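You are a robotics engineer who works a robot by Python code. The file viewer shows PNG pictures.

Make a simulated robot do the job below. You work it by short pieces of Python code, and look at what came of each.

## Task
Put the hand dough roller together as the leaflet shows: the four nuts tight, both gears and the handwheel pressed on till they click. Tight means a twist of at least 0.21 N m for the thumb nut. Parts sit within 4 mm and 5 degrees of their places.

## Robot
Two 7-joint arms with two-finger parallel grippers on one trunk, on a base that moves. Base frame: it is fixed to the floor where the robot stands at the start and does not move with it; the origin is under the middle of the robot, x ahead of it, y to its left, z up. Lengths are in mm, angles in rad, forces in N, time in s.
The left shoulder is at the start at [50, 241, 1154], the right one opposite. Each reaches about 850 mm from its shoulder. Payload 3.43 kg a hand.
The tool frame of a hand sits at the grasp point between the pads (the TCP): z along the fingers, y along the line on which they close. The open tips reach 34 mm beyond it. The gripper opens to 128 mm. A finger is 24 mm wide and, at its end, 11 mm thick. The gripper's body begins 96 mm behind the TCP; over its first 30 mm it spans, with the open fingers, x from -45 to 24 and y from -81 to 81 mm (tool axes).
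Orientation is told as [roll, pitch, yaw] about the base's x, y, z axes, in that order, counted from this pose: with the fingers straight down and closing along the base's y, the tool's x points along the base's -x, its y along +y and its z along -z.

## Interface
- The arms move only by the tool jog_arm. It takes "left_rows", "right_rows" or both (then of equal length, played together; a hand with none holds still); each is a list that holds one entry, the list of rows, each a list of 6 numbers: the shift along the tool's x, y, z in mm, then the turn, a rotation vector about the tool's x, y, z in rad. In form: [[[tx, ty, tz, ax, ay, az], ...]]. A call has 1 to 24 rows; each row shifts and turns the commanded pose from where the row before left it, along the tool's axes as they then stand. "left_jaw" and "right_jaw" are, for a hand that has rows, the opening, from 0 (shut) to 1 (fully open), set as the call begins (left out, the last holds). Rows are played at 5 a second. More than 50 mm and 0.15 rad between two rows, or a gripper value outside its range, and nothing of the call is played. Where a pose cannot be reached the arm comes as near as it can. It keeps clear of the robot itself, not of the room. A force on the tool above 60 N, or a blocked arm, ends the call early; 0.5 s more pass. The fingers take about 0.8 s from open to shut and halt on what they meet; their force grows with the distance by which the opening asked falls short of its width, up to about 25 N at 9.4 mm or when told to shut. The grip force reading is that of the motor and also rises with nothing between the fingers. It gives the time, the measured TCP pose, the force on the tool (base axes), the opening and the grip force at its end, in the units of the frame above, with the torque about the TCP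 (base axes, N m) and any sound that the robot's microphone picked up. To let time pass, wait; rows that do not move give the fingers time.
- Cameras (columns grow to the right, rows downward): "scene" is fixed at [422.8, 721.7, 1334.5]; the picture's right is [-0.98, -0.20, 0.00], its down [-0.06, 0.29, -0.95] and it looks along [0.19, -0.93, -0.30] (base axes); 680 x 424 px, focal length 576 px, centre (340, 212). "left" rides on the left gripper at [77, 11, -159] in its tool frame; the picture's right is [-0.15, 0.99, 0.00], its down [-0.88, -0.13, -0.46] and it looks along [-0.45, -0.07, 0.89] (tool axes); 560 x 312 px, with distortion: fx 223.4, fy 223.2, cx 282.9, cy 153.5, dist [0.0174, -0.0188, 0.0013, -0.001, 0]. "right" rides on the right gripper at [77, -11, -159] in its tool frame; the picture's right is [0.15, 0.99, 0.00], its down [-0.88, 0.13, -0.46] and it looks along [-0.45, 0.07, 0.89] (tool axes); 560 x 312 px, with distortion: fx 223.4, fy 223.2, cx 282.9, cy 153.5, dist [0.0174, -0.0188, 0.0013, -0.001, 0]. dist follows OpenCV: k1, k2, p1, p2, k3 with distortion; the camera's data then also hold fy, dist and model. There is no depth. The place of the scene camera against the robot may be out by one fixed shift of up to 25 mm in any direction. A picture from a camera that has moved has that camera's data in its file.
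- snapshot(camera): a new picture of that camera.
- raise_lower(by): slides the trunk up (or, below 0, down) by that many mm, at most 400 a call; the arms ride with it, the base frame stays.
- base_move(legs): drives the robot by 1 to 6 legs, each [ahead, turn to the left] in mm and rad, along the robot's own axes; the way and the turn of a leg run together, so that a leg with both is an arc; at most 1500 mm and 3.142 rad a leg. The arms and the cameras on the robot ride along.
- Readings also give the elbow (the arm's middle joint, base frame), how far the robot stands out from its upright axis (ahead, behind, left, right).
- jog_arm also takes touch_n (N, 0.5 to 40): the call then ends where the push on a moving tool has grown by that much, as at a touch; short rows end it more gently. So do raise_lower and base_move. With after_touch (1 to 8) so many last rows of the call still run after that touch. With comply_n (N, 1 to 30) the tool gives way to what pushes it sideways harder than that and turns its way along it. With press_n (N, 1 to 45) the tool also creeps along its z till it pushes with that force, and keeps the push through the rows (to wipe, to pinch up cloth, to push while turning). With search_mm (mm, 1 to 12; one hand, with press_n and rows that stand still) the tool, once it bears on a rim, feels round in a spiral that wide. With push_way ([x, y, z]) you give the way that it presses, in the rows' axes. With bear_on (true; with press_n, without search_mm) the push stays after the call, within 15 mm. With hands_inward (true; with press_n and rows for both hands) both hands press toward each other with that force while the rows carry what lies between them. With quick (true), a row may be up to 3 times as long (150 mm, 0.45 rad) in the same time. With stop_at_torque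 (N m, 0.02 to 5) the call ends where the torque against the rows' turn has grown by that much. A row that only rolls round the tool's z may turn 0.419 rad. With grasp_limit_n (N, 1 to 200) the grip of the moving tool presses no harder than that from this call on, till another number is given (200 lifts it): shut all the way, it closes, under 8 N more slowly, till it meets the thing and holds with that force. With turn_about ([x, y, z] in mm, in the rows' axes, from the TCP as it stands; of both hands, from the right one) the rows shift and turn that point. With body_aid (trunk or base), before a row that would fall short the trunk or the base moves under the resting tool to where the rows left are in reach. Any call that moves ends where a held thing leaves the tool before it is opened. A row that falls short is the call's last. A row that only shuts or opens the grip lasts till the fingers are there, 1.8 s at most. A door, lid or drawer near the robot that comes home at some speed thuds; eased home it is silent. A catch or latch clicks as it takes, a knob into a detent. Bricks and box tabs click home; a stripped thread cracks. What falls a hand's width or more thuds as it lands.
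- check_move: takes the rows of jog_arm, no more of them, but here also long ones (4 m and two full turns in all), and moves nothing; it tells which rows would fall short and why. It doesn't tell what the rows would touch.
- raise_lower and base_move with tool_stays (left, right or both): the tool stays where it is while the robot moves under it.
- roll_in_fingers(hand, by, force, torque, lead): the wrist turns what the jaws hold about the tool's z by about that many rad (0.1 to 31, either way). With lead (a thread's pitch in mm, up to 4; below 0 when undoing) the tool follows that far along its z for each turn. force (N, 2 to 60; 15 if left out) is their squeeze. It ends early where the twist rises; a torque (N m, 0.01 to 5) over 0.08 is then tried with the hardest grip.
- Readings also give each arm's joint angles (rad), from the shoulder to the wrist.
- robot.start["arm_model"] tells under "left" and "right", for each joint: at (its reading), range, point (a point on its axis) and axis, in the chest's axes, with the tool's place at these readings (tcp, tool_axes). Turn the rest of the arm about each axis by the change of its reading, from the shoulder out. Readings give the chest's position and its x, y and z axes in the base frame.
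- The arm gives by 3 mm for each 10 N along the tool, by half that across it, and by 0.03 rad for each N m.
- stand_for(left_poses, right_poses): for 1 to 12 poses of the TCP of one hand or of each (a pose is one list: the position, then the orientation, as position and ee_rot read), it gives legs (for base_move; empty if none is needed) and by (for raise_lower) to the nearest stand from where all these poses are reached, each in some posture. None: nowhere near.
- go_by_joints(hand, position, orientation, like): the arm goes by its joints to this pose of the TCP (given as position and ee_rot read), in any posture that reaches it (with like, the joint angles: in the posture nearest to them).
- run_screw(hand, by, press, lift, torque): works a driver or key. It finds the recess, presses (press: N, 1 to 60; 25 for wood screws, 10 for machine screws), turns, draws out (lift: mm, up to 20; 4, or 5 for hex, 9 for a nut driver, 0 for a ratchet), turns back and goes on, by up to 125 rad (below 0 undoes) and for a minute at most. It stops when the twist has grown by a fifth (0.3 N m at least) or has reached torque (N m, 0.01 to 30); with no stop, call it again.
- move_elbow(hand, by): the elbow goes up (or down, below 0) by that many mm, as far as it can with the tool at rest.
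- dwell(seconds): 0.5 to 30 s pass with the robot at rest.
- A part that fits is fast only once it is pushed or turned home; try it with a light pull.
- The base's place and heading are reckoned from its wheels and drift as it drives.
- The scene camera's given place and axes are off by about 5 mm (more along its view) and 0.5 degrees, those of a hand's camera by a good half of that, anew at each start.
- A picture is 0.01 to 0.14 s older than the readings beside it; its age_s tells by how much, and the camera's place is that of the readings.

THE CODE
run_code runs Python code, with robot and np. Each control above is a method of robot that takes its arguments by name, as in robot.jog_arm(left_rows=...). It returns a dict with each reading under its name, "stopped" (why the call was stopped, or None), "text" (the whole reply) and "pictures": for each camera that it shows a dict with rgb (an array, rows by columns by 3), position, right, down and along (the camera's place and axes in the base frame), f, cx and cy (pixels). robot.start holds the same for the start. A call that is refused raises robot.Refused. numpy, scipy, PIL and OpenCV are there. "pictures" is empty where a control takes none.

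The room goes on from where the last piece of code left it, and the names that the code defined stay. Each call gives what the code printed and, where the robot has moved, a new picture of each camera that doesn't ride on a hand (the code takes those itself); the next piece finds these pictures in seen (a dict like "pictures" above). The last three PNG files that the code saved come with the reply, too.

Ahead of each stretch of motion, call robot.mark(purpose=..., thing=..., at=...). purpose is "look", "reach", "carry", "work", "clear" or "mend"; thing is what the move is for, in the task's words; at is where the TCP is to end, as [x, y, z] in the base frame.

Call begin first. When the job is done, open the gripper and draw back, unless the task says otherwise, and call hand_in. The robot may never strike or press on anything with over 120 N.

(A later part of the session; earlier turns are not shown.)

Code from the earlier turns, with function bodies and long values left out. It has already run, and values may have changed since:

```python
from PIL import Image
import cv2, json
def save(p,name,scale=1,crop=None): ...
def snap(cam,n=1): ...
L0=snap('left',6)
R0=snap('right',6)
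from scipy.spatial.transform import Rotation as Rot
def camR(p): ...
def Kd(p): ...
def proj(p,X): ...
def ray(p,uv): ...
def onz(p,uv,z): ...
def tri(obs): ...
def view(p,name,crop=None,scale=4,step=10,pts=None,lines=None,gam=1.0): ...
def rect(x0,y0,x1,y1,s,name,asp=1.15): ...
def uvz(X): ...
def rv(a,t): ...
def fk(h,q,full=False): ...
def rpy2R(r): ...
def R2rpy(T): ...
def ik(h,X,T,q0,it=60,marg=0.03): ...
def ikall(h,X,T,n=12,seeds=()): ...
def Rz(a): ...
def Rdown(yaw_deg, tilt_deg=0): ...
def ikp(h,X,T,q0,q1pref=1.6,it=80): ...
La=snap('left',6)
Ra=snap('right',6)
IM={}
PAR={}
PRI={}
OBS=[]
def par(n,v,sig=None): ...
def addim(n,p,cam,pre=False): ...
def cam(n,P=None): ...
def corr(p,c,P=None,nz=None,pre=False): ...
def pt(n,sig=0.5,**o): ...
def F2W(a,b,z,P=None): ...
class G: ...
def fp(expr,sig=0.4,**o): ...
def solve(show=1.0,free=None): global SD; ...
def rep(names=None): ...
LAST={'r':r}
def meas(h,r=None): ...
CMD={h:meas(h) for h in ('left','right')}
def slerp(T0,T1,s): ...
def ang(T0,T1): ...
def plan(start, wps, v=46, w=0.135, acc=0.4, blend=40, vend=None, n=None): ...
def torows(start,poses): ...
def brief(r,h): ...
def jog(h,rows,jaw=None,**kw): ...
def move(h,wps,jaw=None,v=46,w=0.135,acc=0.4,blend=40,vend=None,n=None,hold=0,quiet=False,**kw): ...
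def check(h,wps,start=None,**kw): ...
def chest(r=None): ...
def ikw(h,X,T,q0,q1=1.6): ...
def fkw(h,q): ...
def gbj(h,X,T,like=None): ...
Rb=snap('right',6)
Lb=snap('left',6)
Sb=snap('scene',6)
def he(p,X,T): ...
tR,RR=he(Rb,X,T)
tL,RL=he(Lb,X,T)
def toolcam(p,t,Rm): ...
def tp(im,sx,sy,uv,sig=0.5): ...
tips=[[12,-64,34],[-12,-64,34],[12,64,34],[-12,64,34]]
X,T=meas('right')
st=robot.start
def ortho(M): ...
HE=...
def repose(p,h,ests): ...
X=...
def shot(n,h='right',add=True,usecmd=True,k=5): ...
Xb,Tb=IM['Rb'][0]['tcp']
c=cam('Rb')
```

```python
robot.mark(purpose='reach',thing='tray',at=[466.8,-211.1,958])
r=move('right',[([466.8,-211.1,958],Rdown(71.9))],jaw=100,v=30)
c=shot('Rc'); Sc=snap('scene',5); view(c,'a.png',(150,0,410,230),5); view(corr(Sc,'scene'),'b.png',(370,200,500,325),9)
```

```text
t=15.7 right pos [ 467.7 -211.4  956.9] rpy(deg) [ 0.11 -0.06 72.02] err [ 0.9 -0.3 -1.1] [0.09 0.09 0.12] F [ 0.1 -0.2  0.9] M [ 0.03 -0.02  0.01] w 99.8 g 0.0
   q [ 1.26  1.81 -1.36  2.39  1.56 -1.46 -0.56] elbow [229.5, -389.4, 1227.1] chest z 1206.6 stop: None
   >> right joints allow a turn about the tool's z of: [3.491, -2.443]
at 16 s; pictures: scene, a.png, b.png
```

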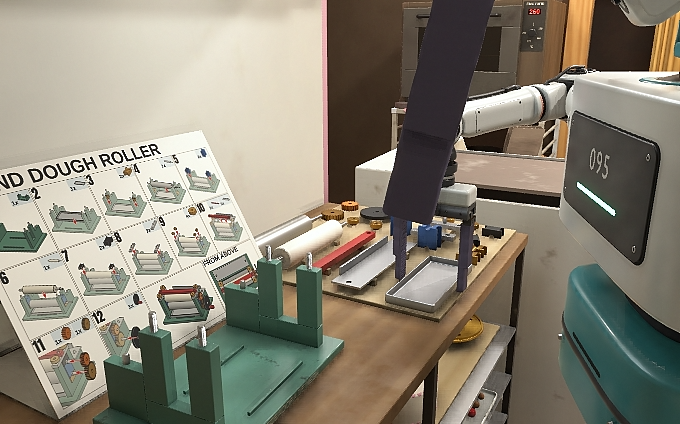

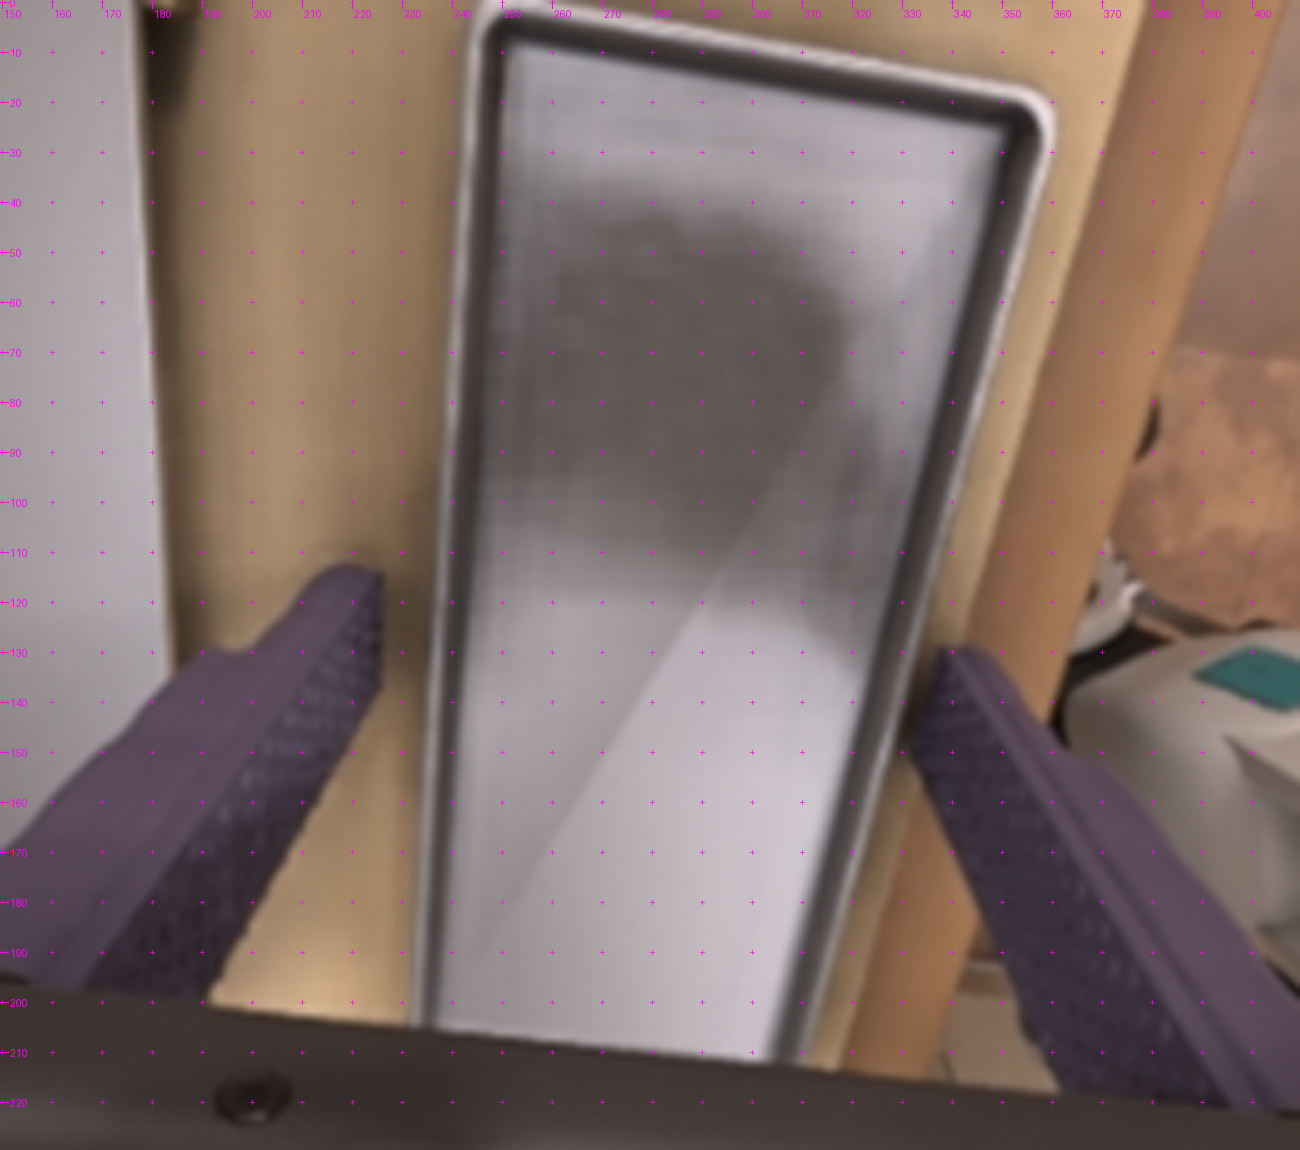

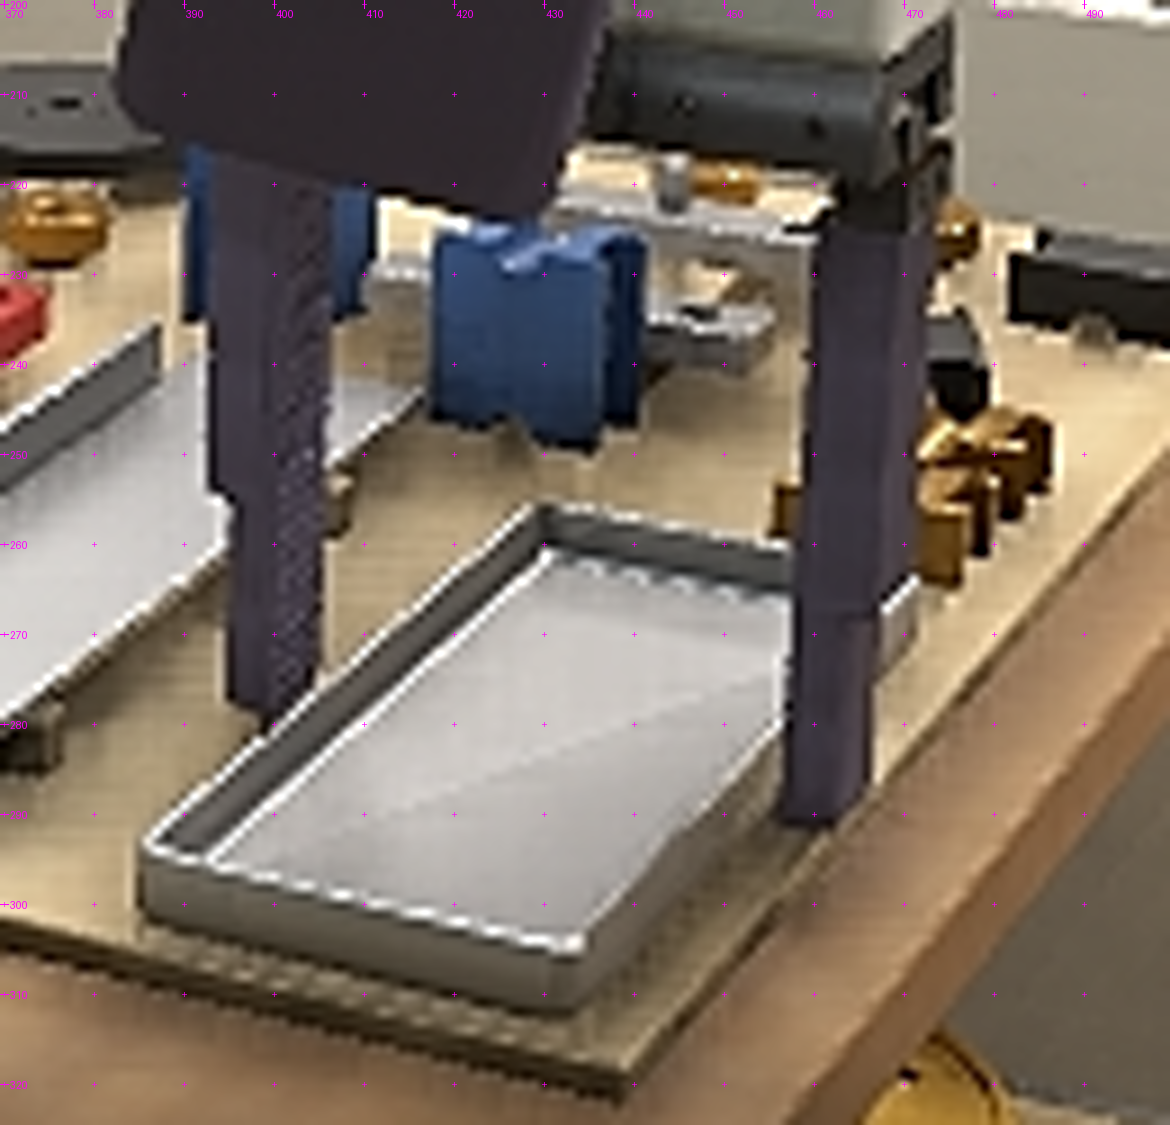

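```python
def stip(imS,imH,sx,sy,w,uv,sig=0.5):
    Xb,Tb=IM[imH][0]['tcp']
    f=(lambda P:Xb+P['n_'+imH][:3]+Tb@np.array([P['tip'][0]*sx,sy*(w/2+P['tip'][1]-64),P['tip'][2]])); f.name='tipS'+imH; OBS.append((imS,f,np.array(uv,float),sig))
pt('trayNR',0.8,Rc=(359,19.3)); stip('S','Rc',-1,1,99.8,(455.9,291)); stip('S','Rc',-1,-1,99.8,(399.3,279.5))
solve(); rep(['c_scene','c_right','tip','fx','fy','fphi','zb','W','boardNL'])
def grip(h,w=0,n=1,**kw):
    r=jog(h,[[0.]*6]*n,w,**kw); brief(r,h); return r
FY=lambda:np.degrees(PAR['fphi'][0])
robot.mark(purpose='reach',thing='tray',at=CMD['right'][0].tolist())
r=grip('right',0)
H=F2W(0,0,1108)
wps=[([475,-200,1090],Rdown(72),70),(F2W(-40,-150,1118),Rdown(74),60),(H,Rdown(90+FY()))]
check('right',wps)
```

```text
res La -P,-W-T,zp [-1.16 -0.17]
  res L0 trayNL [-0.34  1.31]
  res L0 trayNR [-0.35  1.04]
  res R0 trayFR [-1.02  0.85]
rms 0.2987154546771872
c_scene [-13.5109, -0.5507, 13.1982, 0.0051, 0.0014, -0.0007] +- [2.0584, 1.5408, 2.2781, 0.0015, 0.0022, 0.0017]
c_right [-1.0444, 1.7161, -0.0038, -0.0024, 0.0041, 0.0061] +- [0.5896, 0.6038, 0.9923, 0.0023, 0.0023, 0.002]
tip [11.68 64.71 34.02] +- [0.19 0.31 0.49]
fx [677.8] +- [0.91]
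fy [124.37] +- [0.72]
fphi [-0.2534] +- [0.0024]
zb [923.21] +- [1.04]
W [110.] +- [0.34]
boardNL [447.68 -95.16 917.51] +- [0.67 0.7  1.07]
t=16.9 right pos [ 467.7 -211.5  957.1] rpy(deg) [ 0.11 -0.06 72.02] err [ 0.9 -0.4 -0.9] [0.09 0.09 0.12] F [ 0.9 -0.1  0.5] M [-0.02 -0.01  0.03] w 84.3 g 24.7
   q [ 1.26  1.81 -1.36  2.39  1.56 -1.46 -0.56] elbow [231.4, -386.1, 1228.1] chest z 1206.6 stop: None
   >> right joints allow a turn about the tool's z of: [3.491, -2.443]
13 rows: every row is in reach
at 17 s; pictures: scene
```

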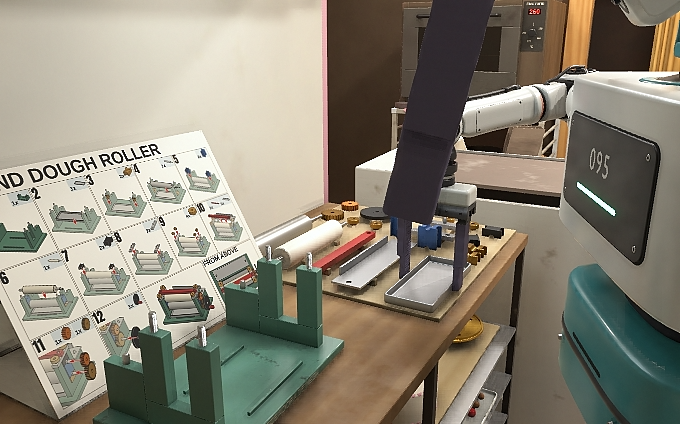

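```python
robot.mark(purpose='carry',thing='tray',at=F2W(0,0,963).tolist())
wps=[([475,-205,1105],Rdown(72),70),(F2W(-40,-190,1118),Rdown(74),60),(H,Rdown(90+FY()))]
r=move('right',wps)
c=shot('Rd'); Sd=snap('scene',5)
def box(a0,a1,b0,b1,z0,z1,f=None):
    f=f or F2W
    c=[(a0,b0),(a1,b0),(a1,b1),(a0,b1),(a0,b0)]
    return [[f(a,b,z) for a,b in c] for z in (z0,z1)]+[[f(a,b,z0),f(a,b,z1)] for a,b in c[:4]]
def framelines():
    g=G(PAR); Ls=[]
    for s in (-1,1):
        b0,b1=s*g['W']-g['T'],s*g['W']+g['T']
        Ls+=box(-g['P'],-g['st'],b0,b1,g['zs'],g['zp'])+box(g['st'],g['P'],b0,b1,g['zs'],g['zp'])+box(g['P'],g['aR'],b0,b1,g['zb'],g['zrw'])[:2]
        for a in (-1,1): Ls.append([F2W(a*g['sa'],s*g['W'],g['zp']),F2W(a*g['sa'],s*g['W'],g['zst'])])
        Ls.append([F2W(g['ap'],s*g['W'],g['zrw']),F2W(g['ap'],s*g['W'],g['zpin'])])
    Ls+=box(g['a0'],g['a1'],-g['Bh'],g['Bh'],g['zb'],g['zb'])[:1]
    for a in (g['r0'],g['r1']): Ls.append([F2W(a,-g['rl'],g['zr']),F2W(a,g['rl'],g['zr'])])
    return Ls
view(c,'a.png',None,3,step=20,lines=framelines()); view(c,'b.png',(150,0,410,230),5)
```

```text
t=20.1 right pos [ 678.9  124.1 1108.1] rpy(deg) [ 0.    0.29 75.11] err [ 1.1  -0.27  0.1 ] [-0.28  0.07 -0.36] F [-0.1  0.3 -0.9] M [-0.05  0.    0.  ] w 84.3 g 24.8
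   q [ 1.78  0.35 -1.45  1.35  1.73 -1.8  -0.17] elbow [539.9, -132.2, 1272.3] chest z 1209.4 stop: None
   >> right joints allow a turn about the tool's z of: [3.142, -2.793]
at 20 s; pictures: scene, a.png, b.png
```

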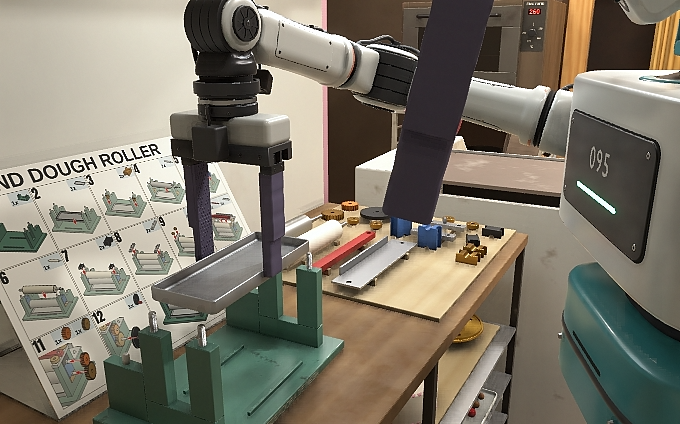

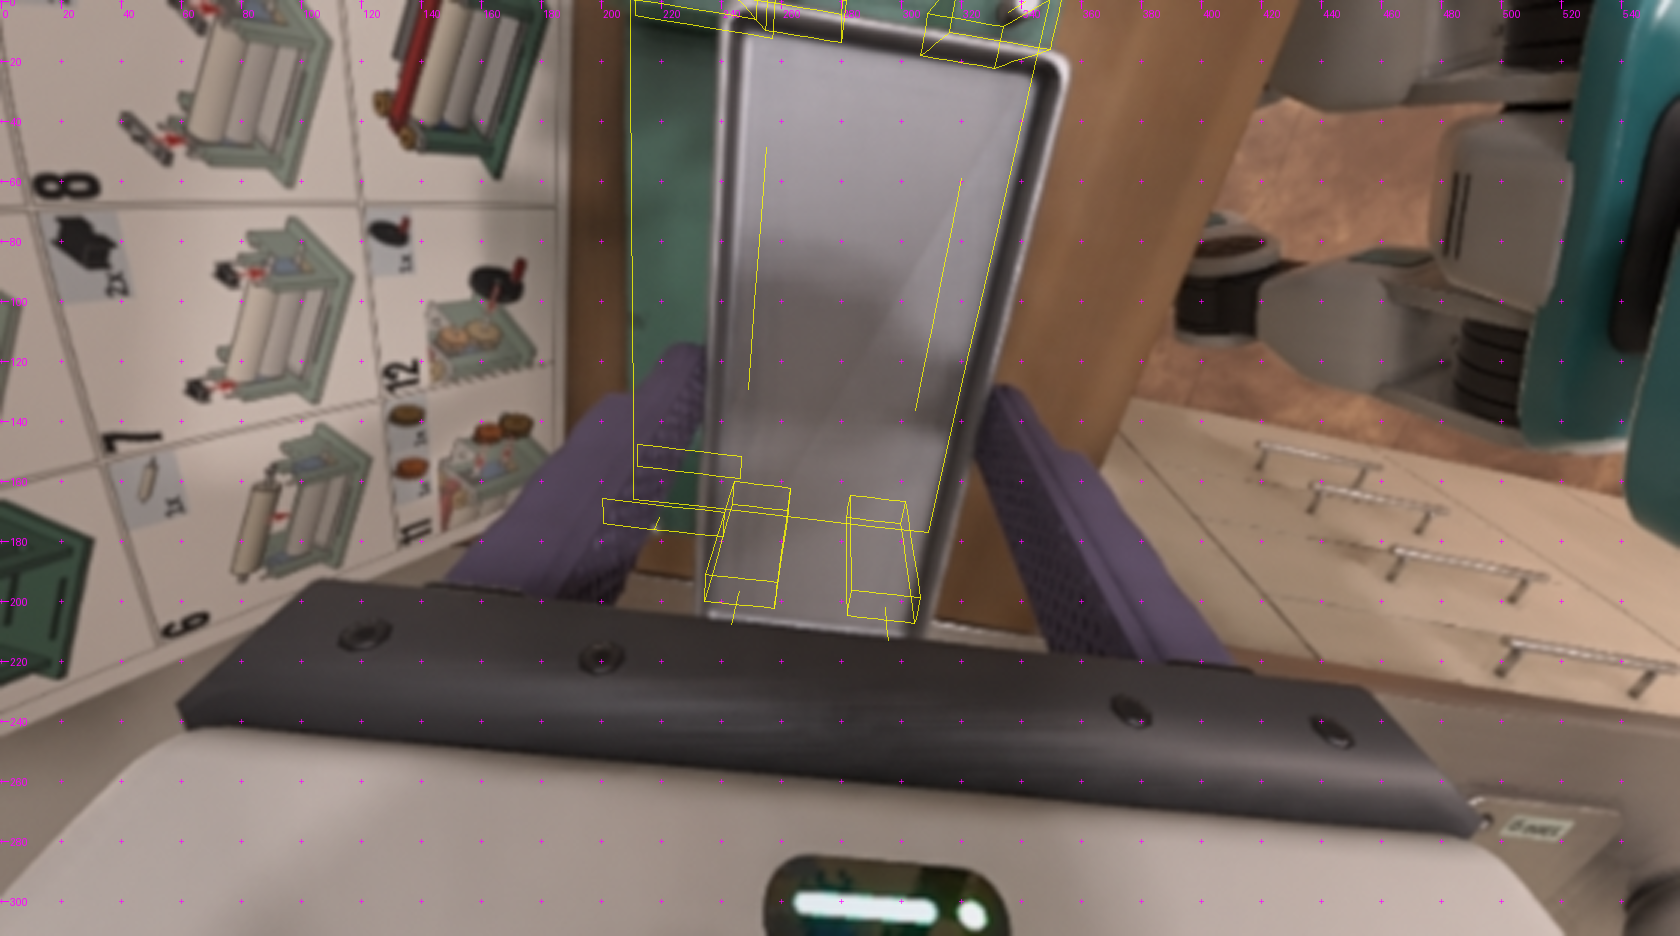

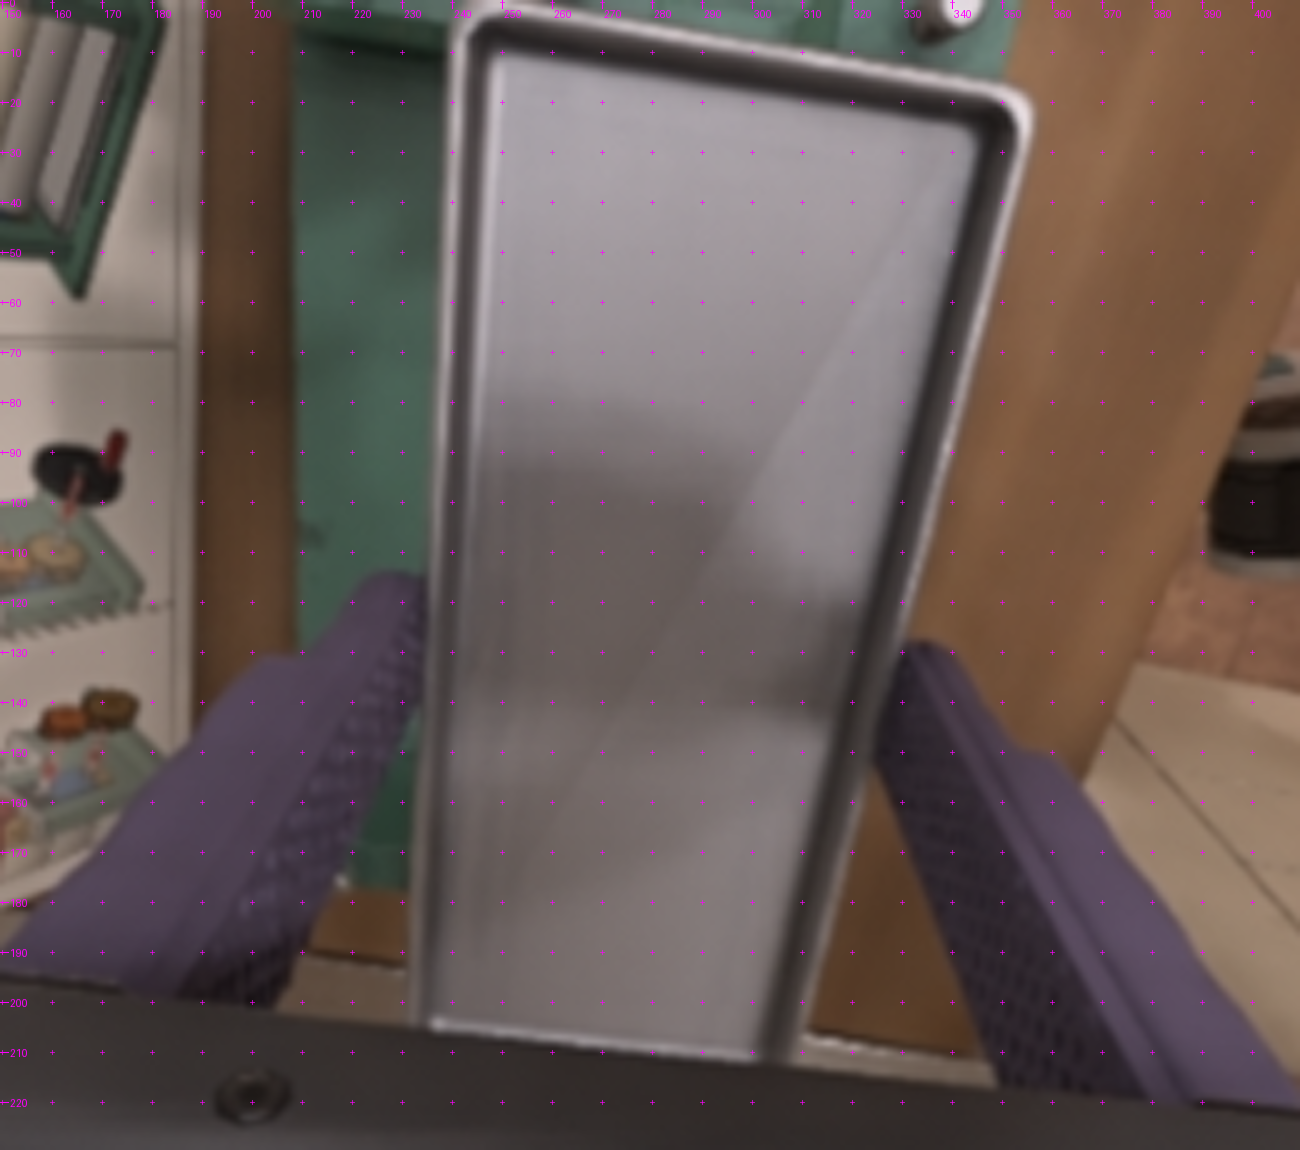

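```python
def T2W(h='right',src=None):
    X,T=src or CMD[h]; return lambda x,y,z:X+T@np.array([x,y,z],float)
tw=T2W(src=IM['Rd'][0]['tcp'])
cs=corr(Sd,'scene')
view(cs,'a.png',(140,220,330,330),8,lines=box(-99,99,-42,42,25,40,tw))
view(cs,'b.png',(140,220,330,330),8)
Image.fromarray(np.rot90(cv2.resize(c['rgb'][:250,:200],None,fx=5,fy=5,interpolation=cv2.INTER_CUBIC),-1)).save('c.png')
```

```text
at 20 s; pictures: a.png, b.png, c.png
```

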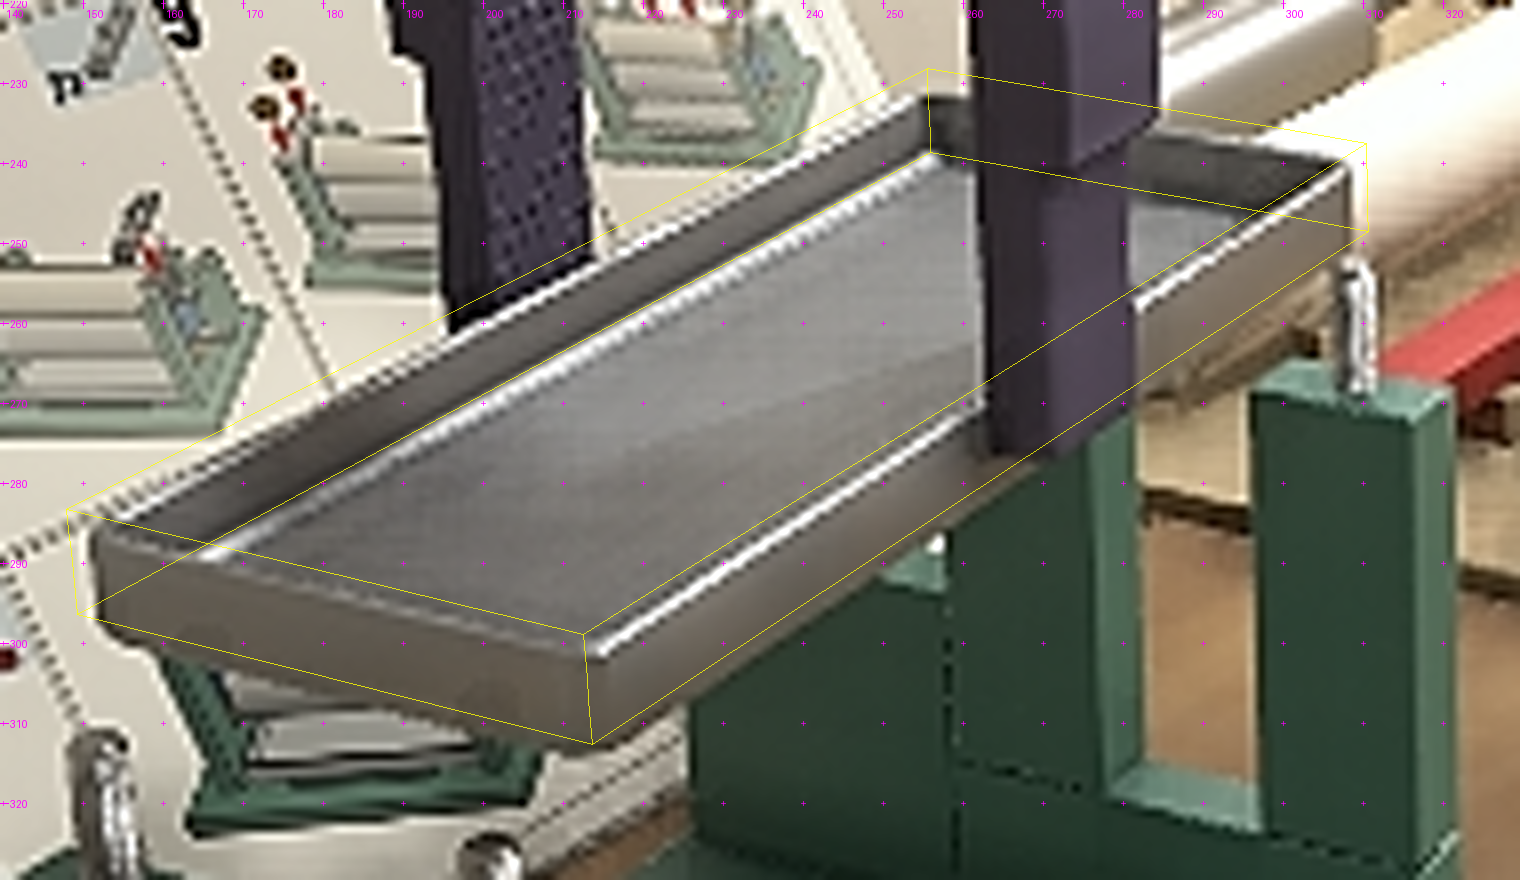

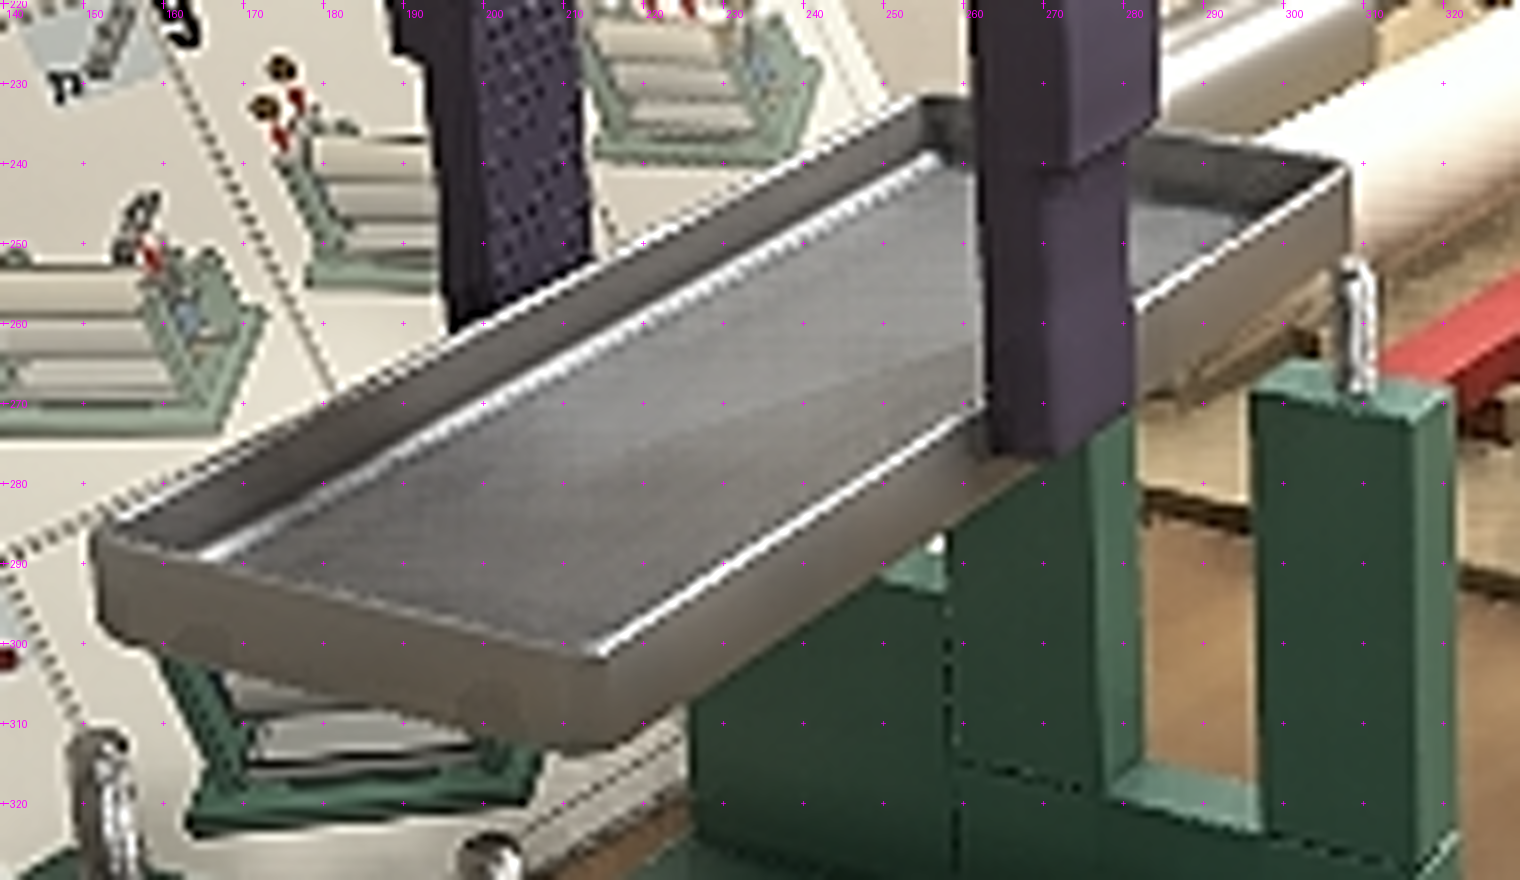

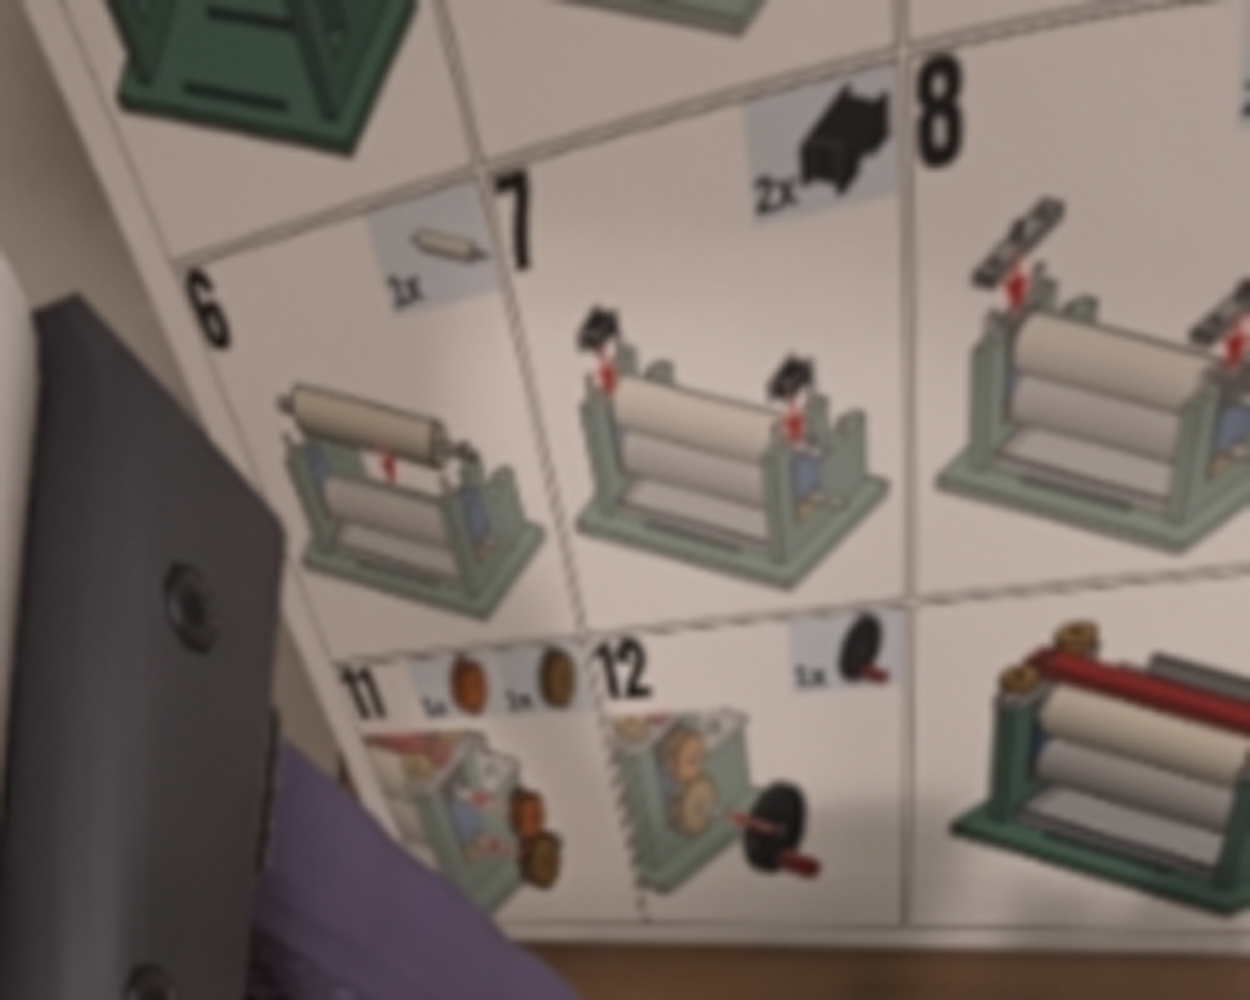

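```python
stip('S','Rd',-1,1,84.3,(263.2,276.2),0.4)
solve(); rep(['c_scene','c_right','tip','fx','fy','fphi','zb','W','boardNL','r0','r1','zr']); print(PAR['n_Rd'])
ct=cam('TR')
def ontool(uv,z): return onz(ct,uv,z)
for z in (25,27):
    print(z,ontool([(238.9,30),(236.3,100),(231.8,200),(353.3,35),(338.3,95),(309.3,205),(262,1.3),(340,15.3)],z).round(1).tolist())
tw=T2W(src=IM['Rd'][0]['tcp']); cs=cam('S'); cs=dict(cs,rgb=Sd['rgb'])
view(cs,'a.png',(140,220,330,330),8,lines=box(-99,99,-42,42,26,41,tw))
```

```text
res La -P,-W-T,zp [-1.15 -0.16]
  res R0 trayFL [0.31 1.01]
  res L0 trayNL [-0.34  1.32]
  res L0 trayNR [-0.37  1.04]
  res R0 trayFR [-1.02  0.85]
rms 0.29812930425281053
c_scene [-13.5179, -1.1979, 12.9918, 0.0048, 0.0015, -0.0003] +- [1.7163, 1.3622, 2.0137, 0.0015, 0.002, 0.0017]
c_right [-0.9872, 1.6822, -0.289, -0.0027, 0.0038, 0.0064] +- [0.5818, 0.6002, 0.9326, 0.0022, 0.0022, 0.0019]
tip [11.69 64.8  34.04] +- [0.19 0.29 0.49]
fx [677.89] +- [0.61]
fy [124.25] +- [0.7]
fphi [-0.254] +- [0.0022]
zb [923.56] +- [0.9]
W [109.99] +- [0.28]
boardNL [447.69 -95.18 917.78] +- [0.65 0.7  1.01]
r0 [-46.26] +- [0.77]
r1 [45.4] +- [0.86]
zr [927.67] +- [1.01]
[-0.05  0.07 -0.21  0.    0.    0.  ]
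25 [[78.4, -41.4, 25.0], [27.5, -40.9, 25.0], [-77.1, -40.5, 25.0], [87.1, 41.1, 25.0], [43.4, 41.3, 25.0], [-72.7, 40.2, 25.0], [98.0, -26.7, 25.0], [97.7, 28.3, 25.0]]
27 [[78.4, -41.8, 27.0], [27.0, -41.3, 27.0], [-78.8, -40.9, 27.0], [87.2, 41.6, 27.0], [43.0, 41.9, 27.0], [-74.4, 40.8, 27.0], [98.2, -26.9, 27.0], [97.9, 28.8, 27.0]]
at 20 s; pictures: a.png
```

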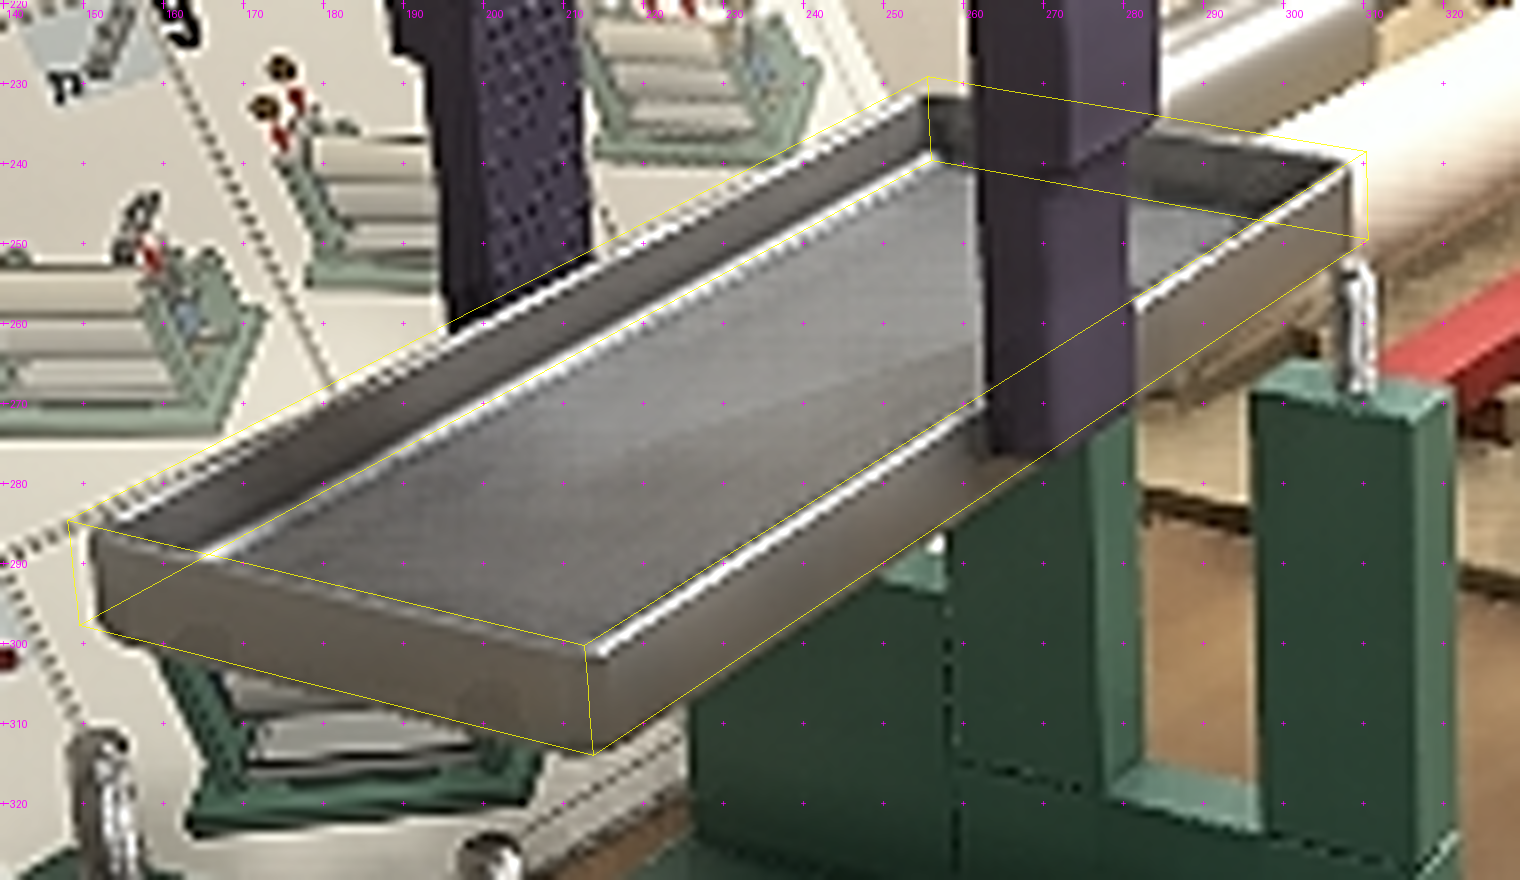

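```python
def shot(n,h='right',add=True,usecmd=True,k=5):
    p=snap(h,k); ests=[meas(h)]
    if usecmd: ests.append(CMD[h])
    q=repose(p,h,ests); IM[n]=(q,h,False)
    Xp,Tp=repose(p,h,[])['tcp']
    print(n,'pic-cmd',Xp-CMD[h][0],np.degrees(Rot.from_matrix(Tp@CMD[h][1].T).as_rotvec()),'read-cmd',meas(h)[0]-CMD[h][0])
    if add: par('n_'+n,np.zeros(6),[0.5]*3+[0.0012]*3)
    return cam(n)
def scene(): return dict(cam('S'),rgb=snap('scene',4)['rgb'])
Tt=Rdown(90+FY())
r=move('right',[(F2W(-0.5,0,976),Tt)],v=28)
c=shot('Re'); cs=scene()
r=move('right',[(F2W(-0.5,0,961),Tt)],v=4,acc=1,touch_n=4)
view(c,'a.png',(150,0,410,230),5,lines=framelines()); view(cs,'b.png',(150,300,350,424),7); view(scene(),'c.png',(150,300,350,424),7)
```

```text
t=21.8 right pos [678.2 123.7 976. ] rpy(deg) [ 0.11  0.17 75.11] err [ 0.79 -0.67  0.  ] [-0.14  0.15 -0.33] F [ 0.6 -0.4 -0.8] M [-0.05 -0.01 -0.02] w 84.3 g 25.3
   q [ 1.59  0.39 -1.59  1.45  1.59 -1.57 -0.13] elbow [545.6, -144.3, 1213.3] chest z 1207.8 stop: None
   >> right joints allow a turn about the tool's z of: [3.142, -2.793]
Re pic-cmd [3.08 2.23 0.84] [-0.25  0.09 -0.13] read-cmd [ 0.79 -0.67  0.  ]
t=23.2 right pos [678.4 124.6 969.6] rpy(deg) [ 0.   -0.11 75.17] err [0.99 0.23 8.6 ] [ 0.11 -0.03 -0.27] F [-0.3 -0.4  0.6] M [-0.06 -0.01  0.03] w 84.3 g 24.7
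   q [ 1.58  0.4  -1.59  1.46  1.58 -1.55 -0.13] elbow [546.7, -145.6, 1210.9] chest z 1207.8 stop: stopped in row 5 (right hand): the force on the tool changed by as much as was asked; the commanded pose now lies on the row's line, as far along as the tool got
   >> right joints allow a turn about the tool's z of: [3.142, -2.793] | stopped in row 5 (right hand): the force on the tool changed by as much as was asked; the commanded pose now lies on the row's line, as far along as the tool got
at 23 s; pictures: scene, a.png, b.png, c.png
```

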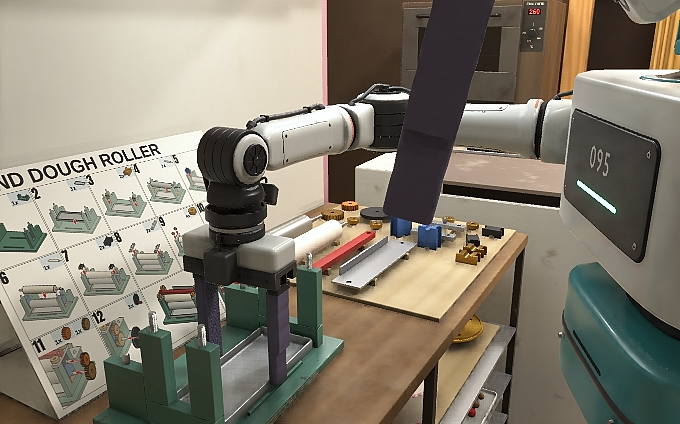

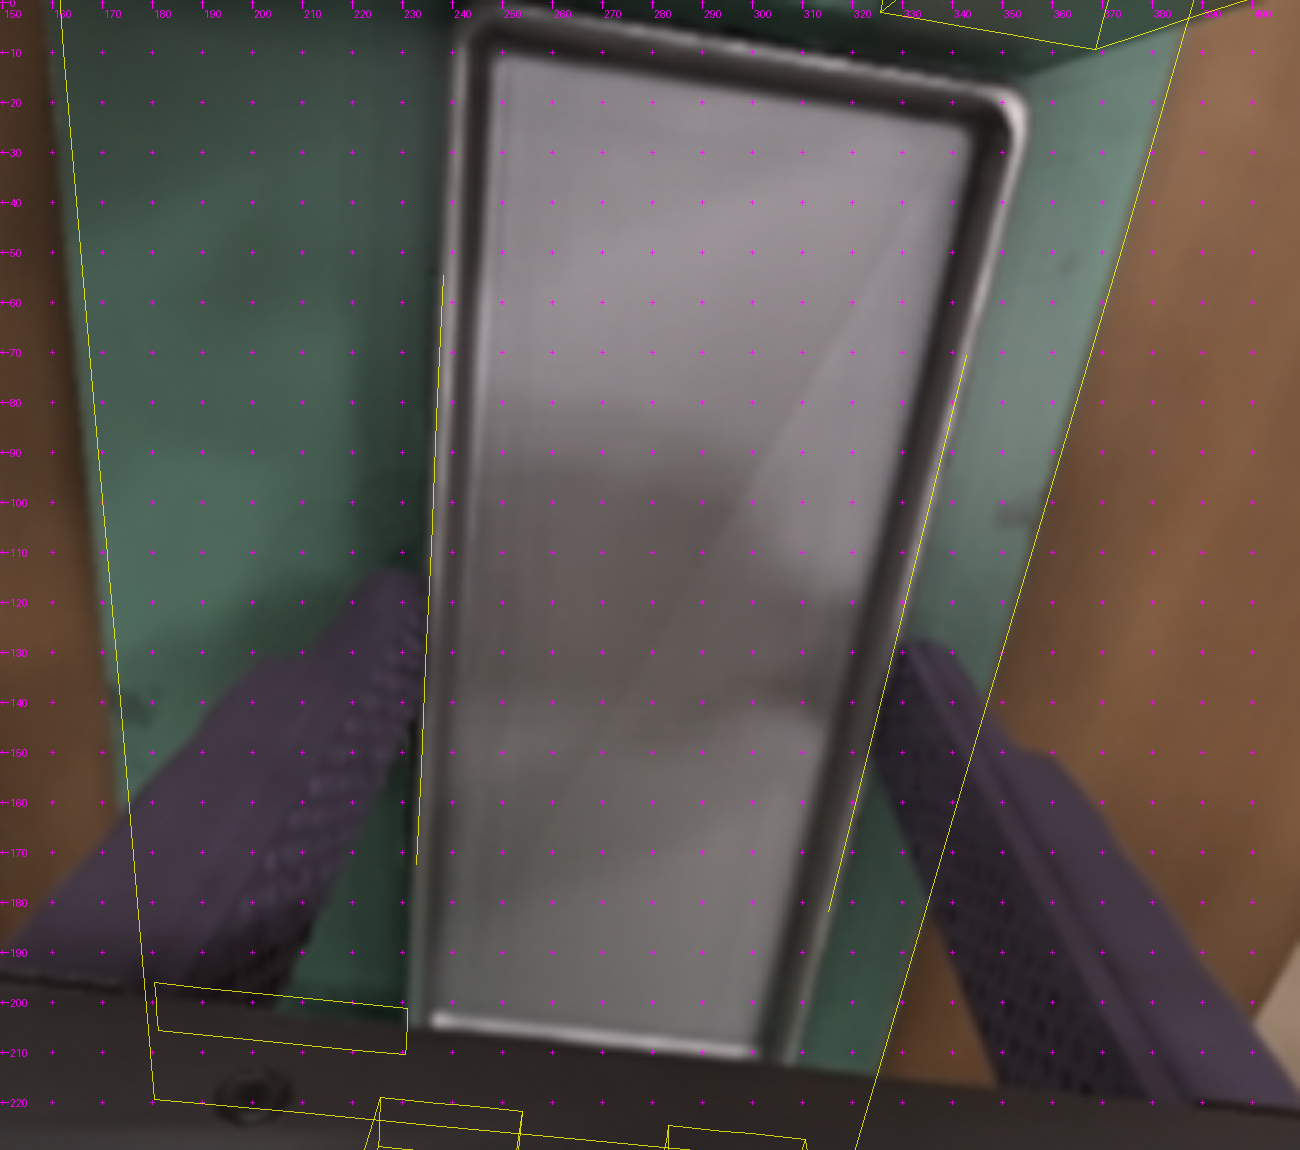

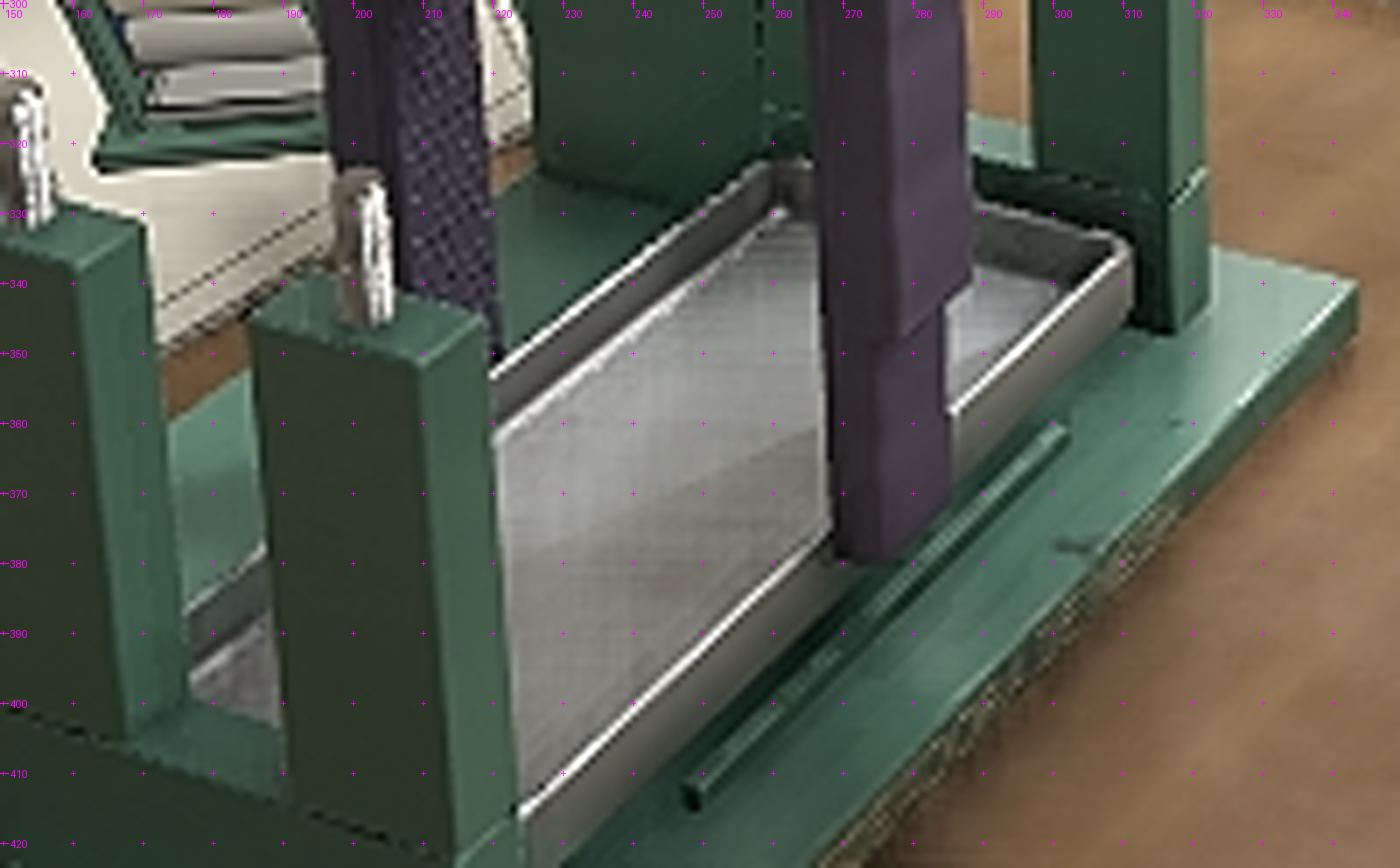

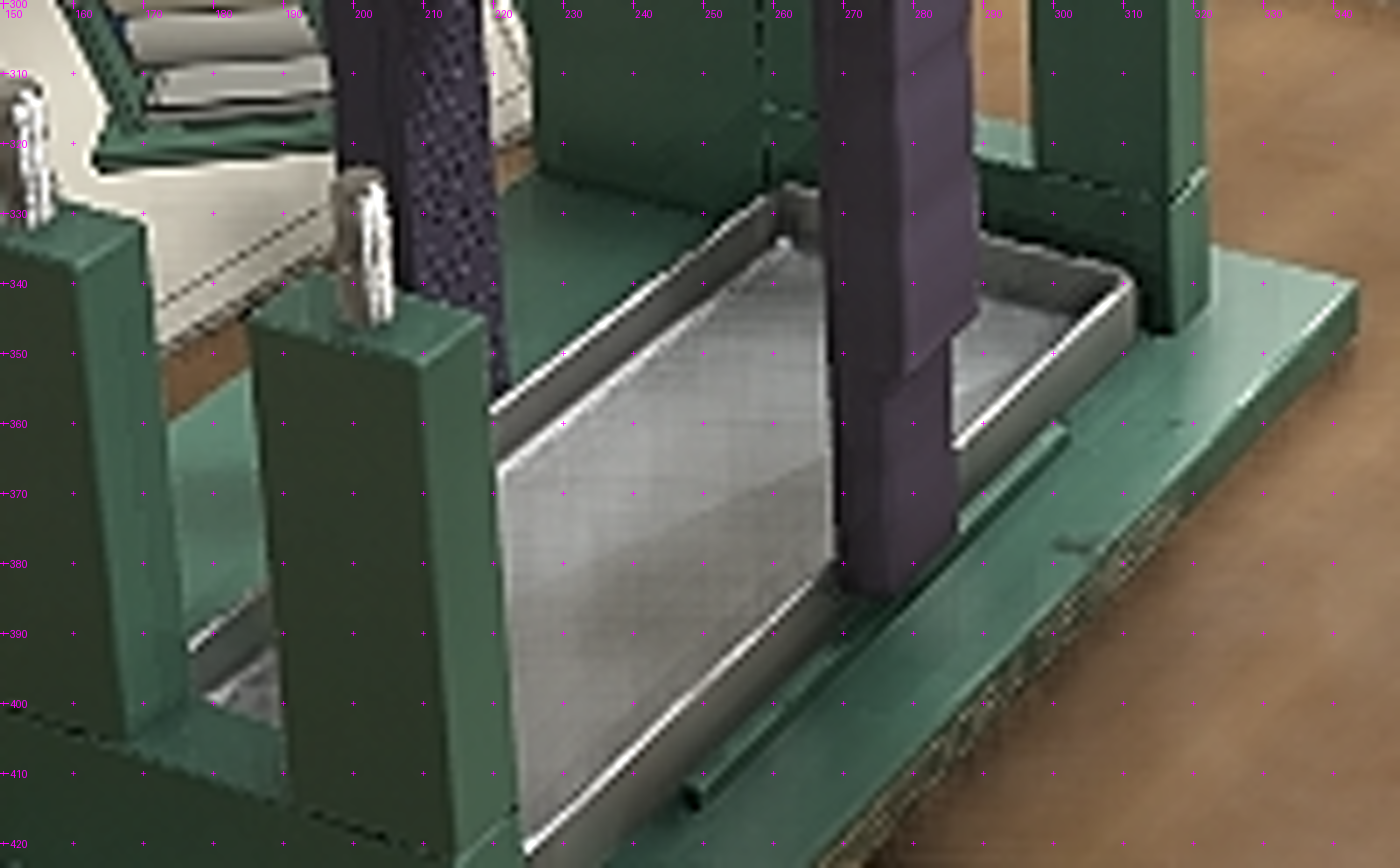

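```python
c=shot('Rf',usecmd=False); cs=scene()
def W2F(X):
    X=np.atleast_2d(X); c_,s_=np.cos(PAR['fphi'][0]),np.sin(PAR['fphi'][0]); d=X[:,:2]-[PAR['fx'][0],PAR['fy'][0]]
    o=np.c_[d[:,0]*c_+d[:,1]*s_,-d[:,0]*s_+d[:,1]*c_,X[:,2]]; return o[0] if len(o)==1 else o
view(cs,'a.png',(220,330,320,424),13); view(c,'b.png',(140,0,410,230),5,lines=framelines(),gam=0.7)
view(cam('S'),'c.png',(215,335,315,424),13)
```

```text
Rf pic-cmd [ 0.93  0.64 -0.02] [-0.13  0.01  0.13] read-cmd [0. 0. 0.]
at 23 s; pictures: a.png, b.png, c.png
```

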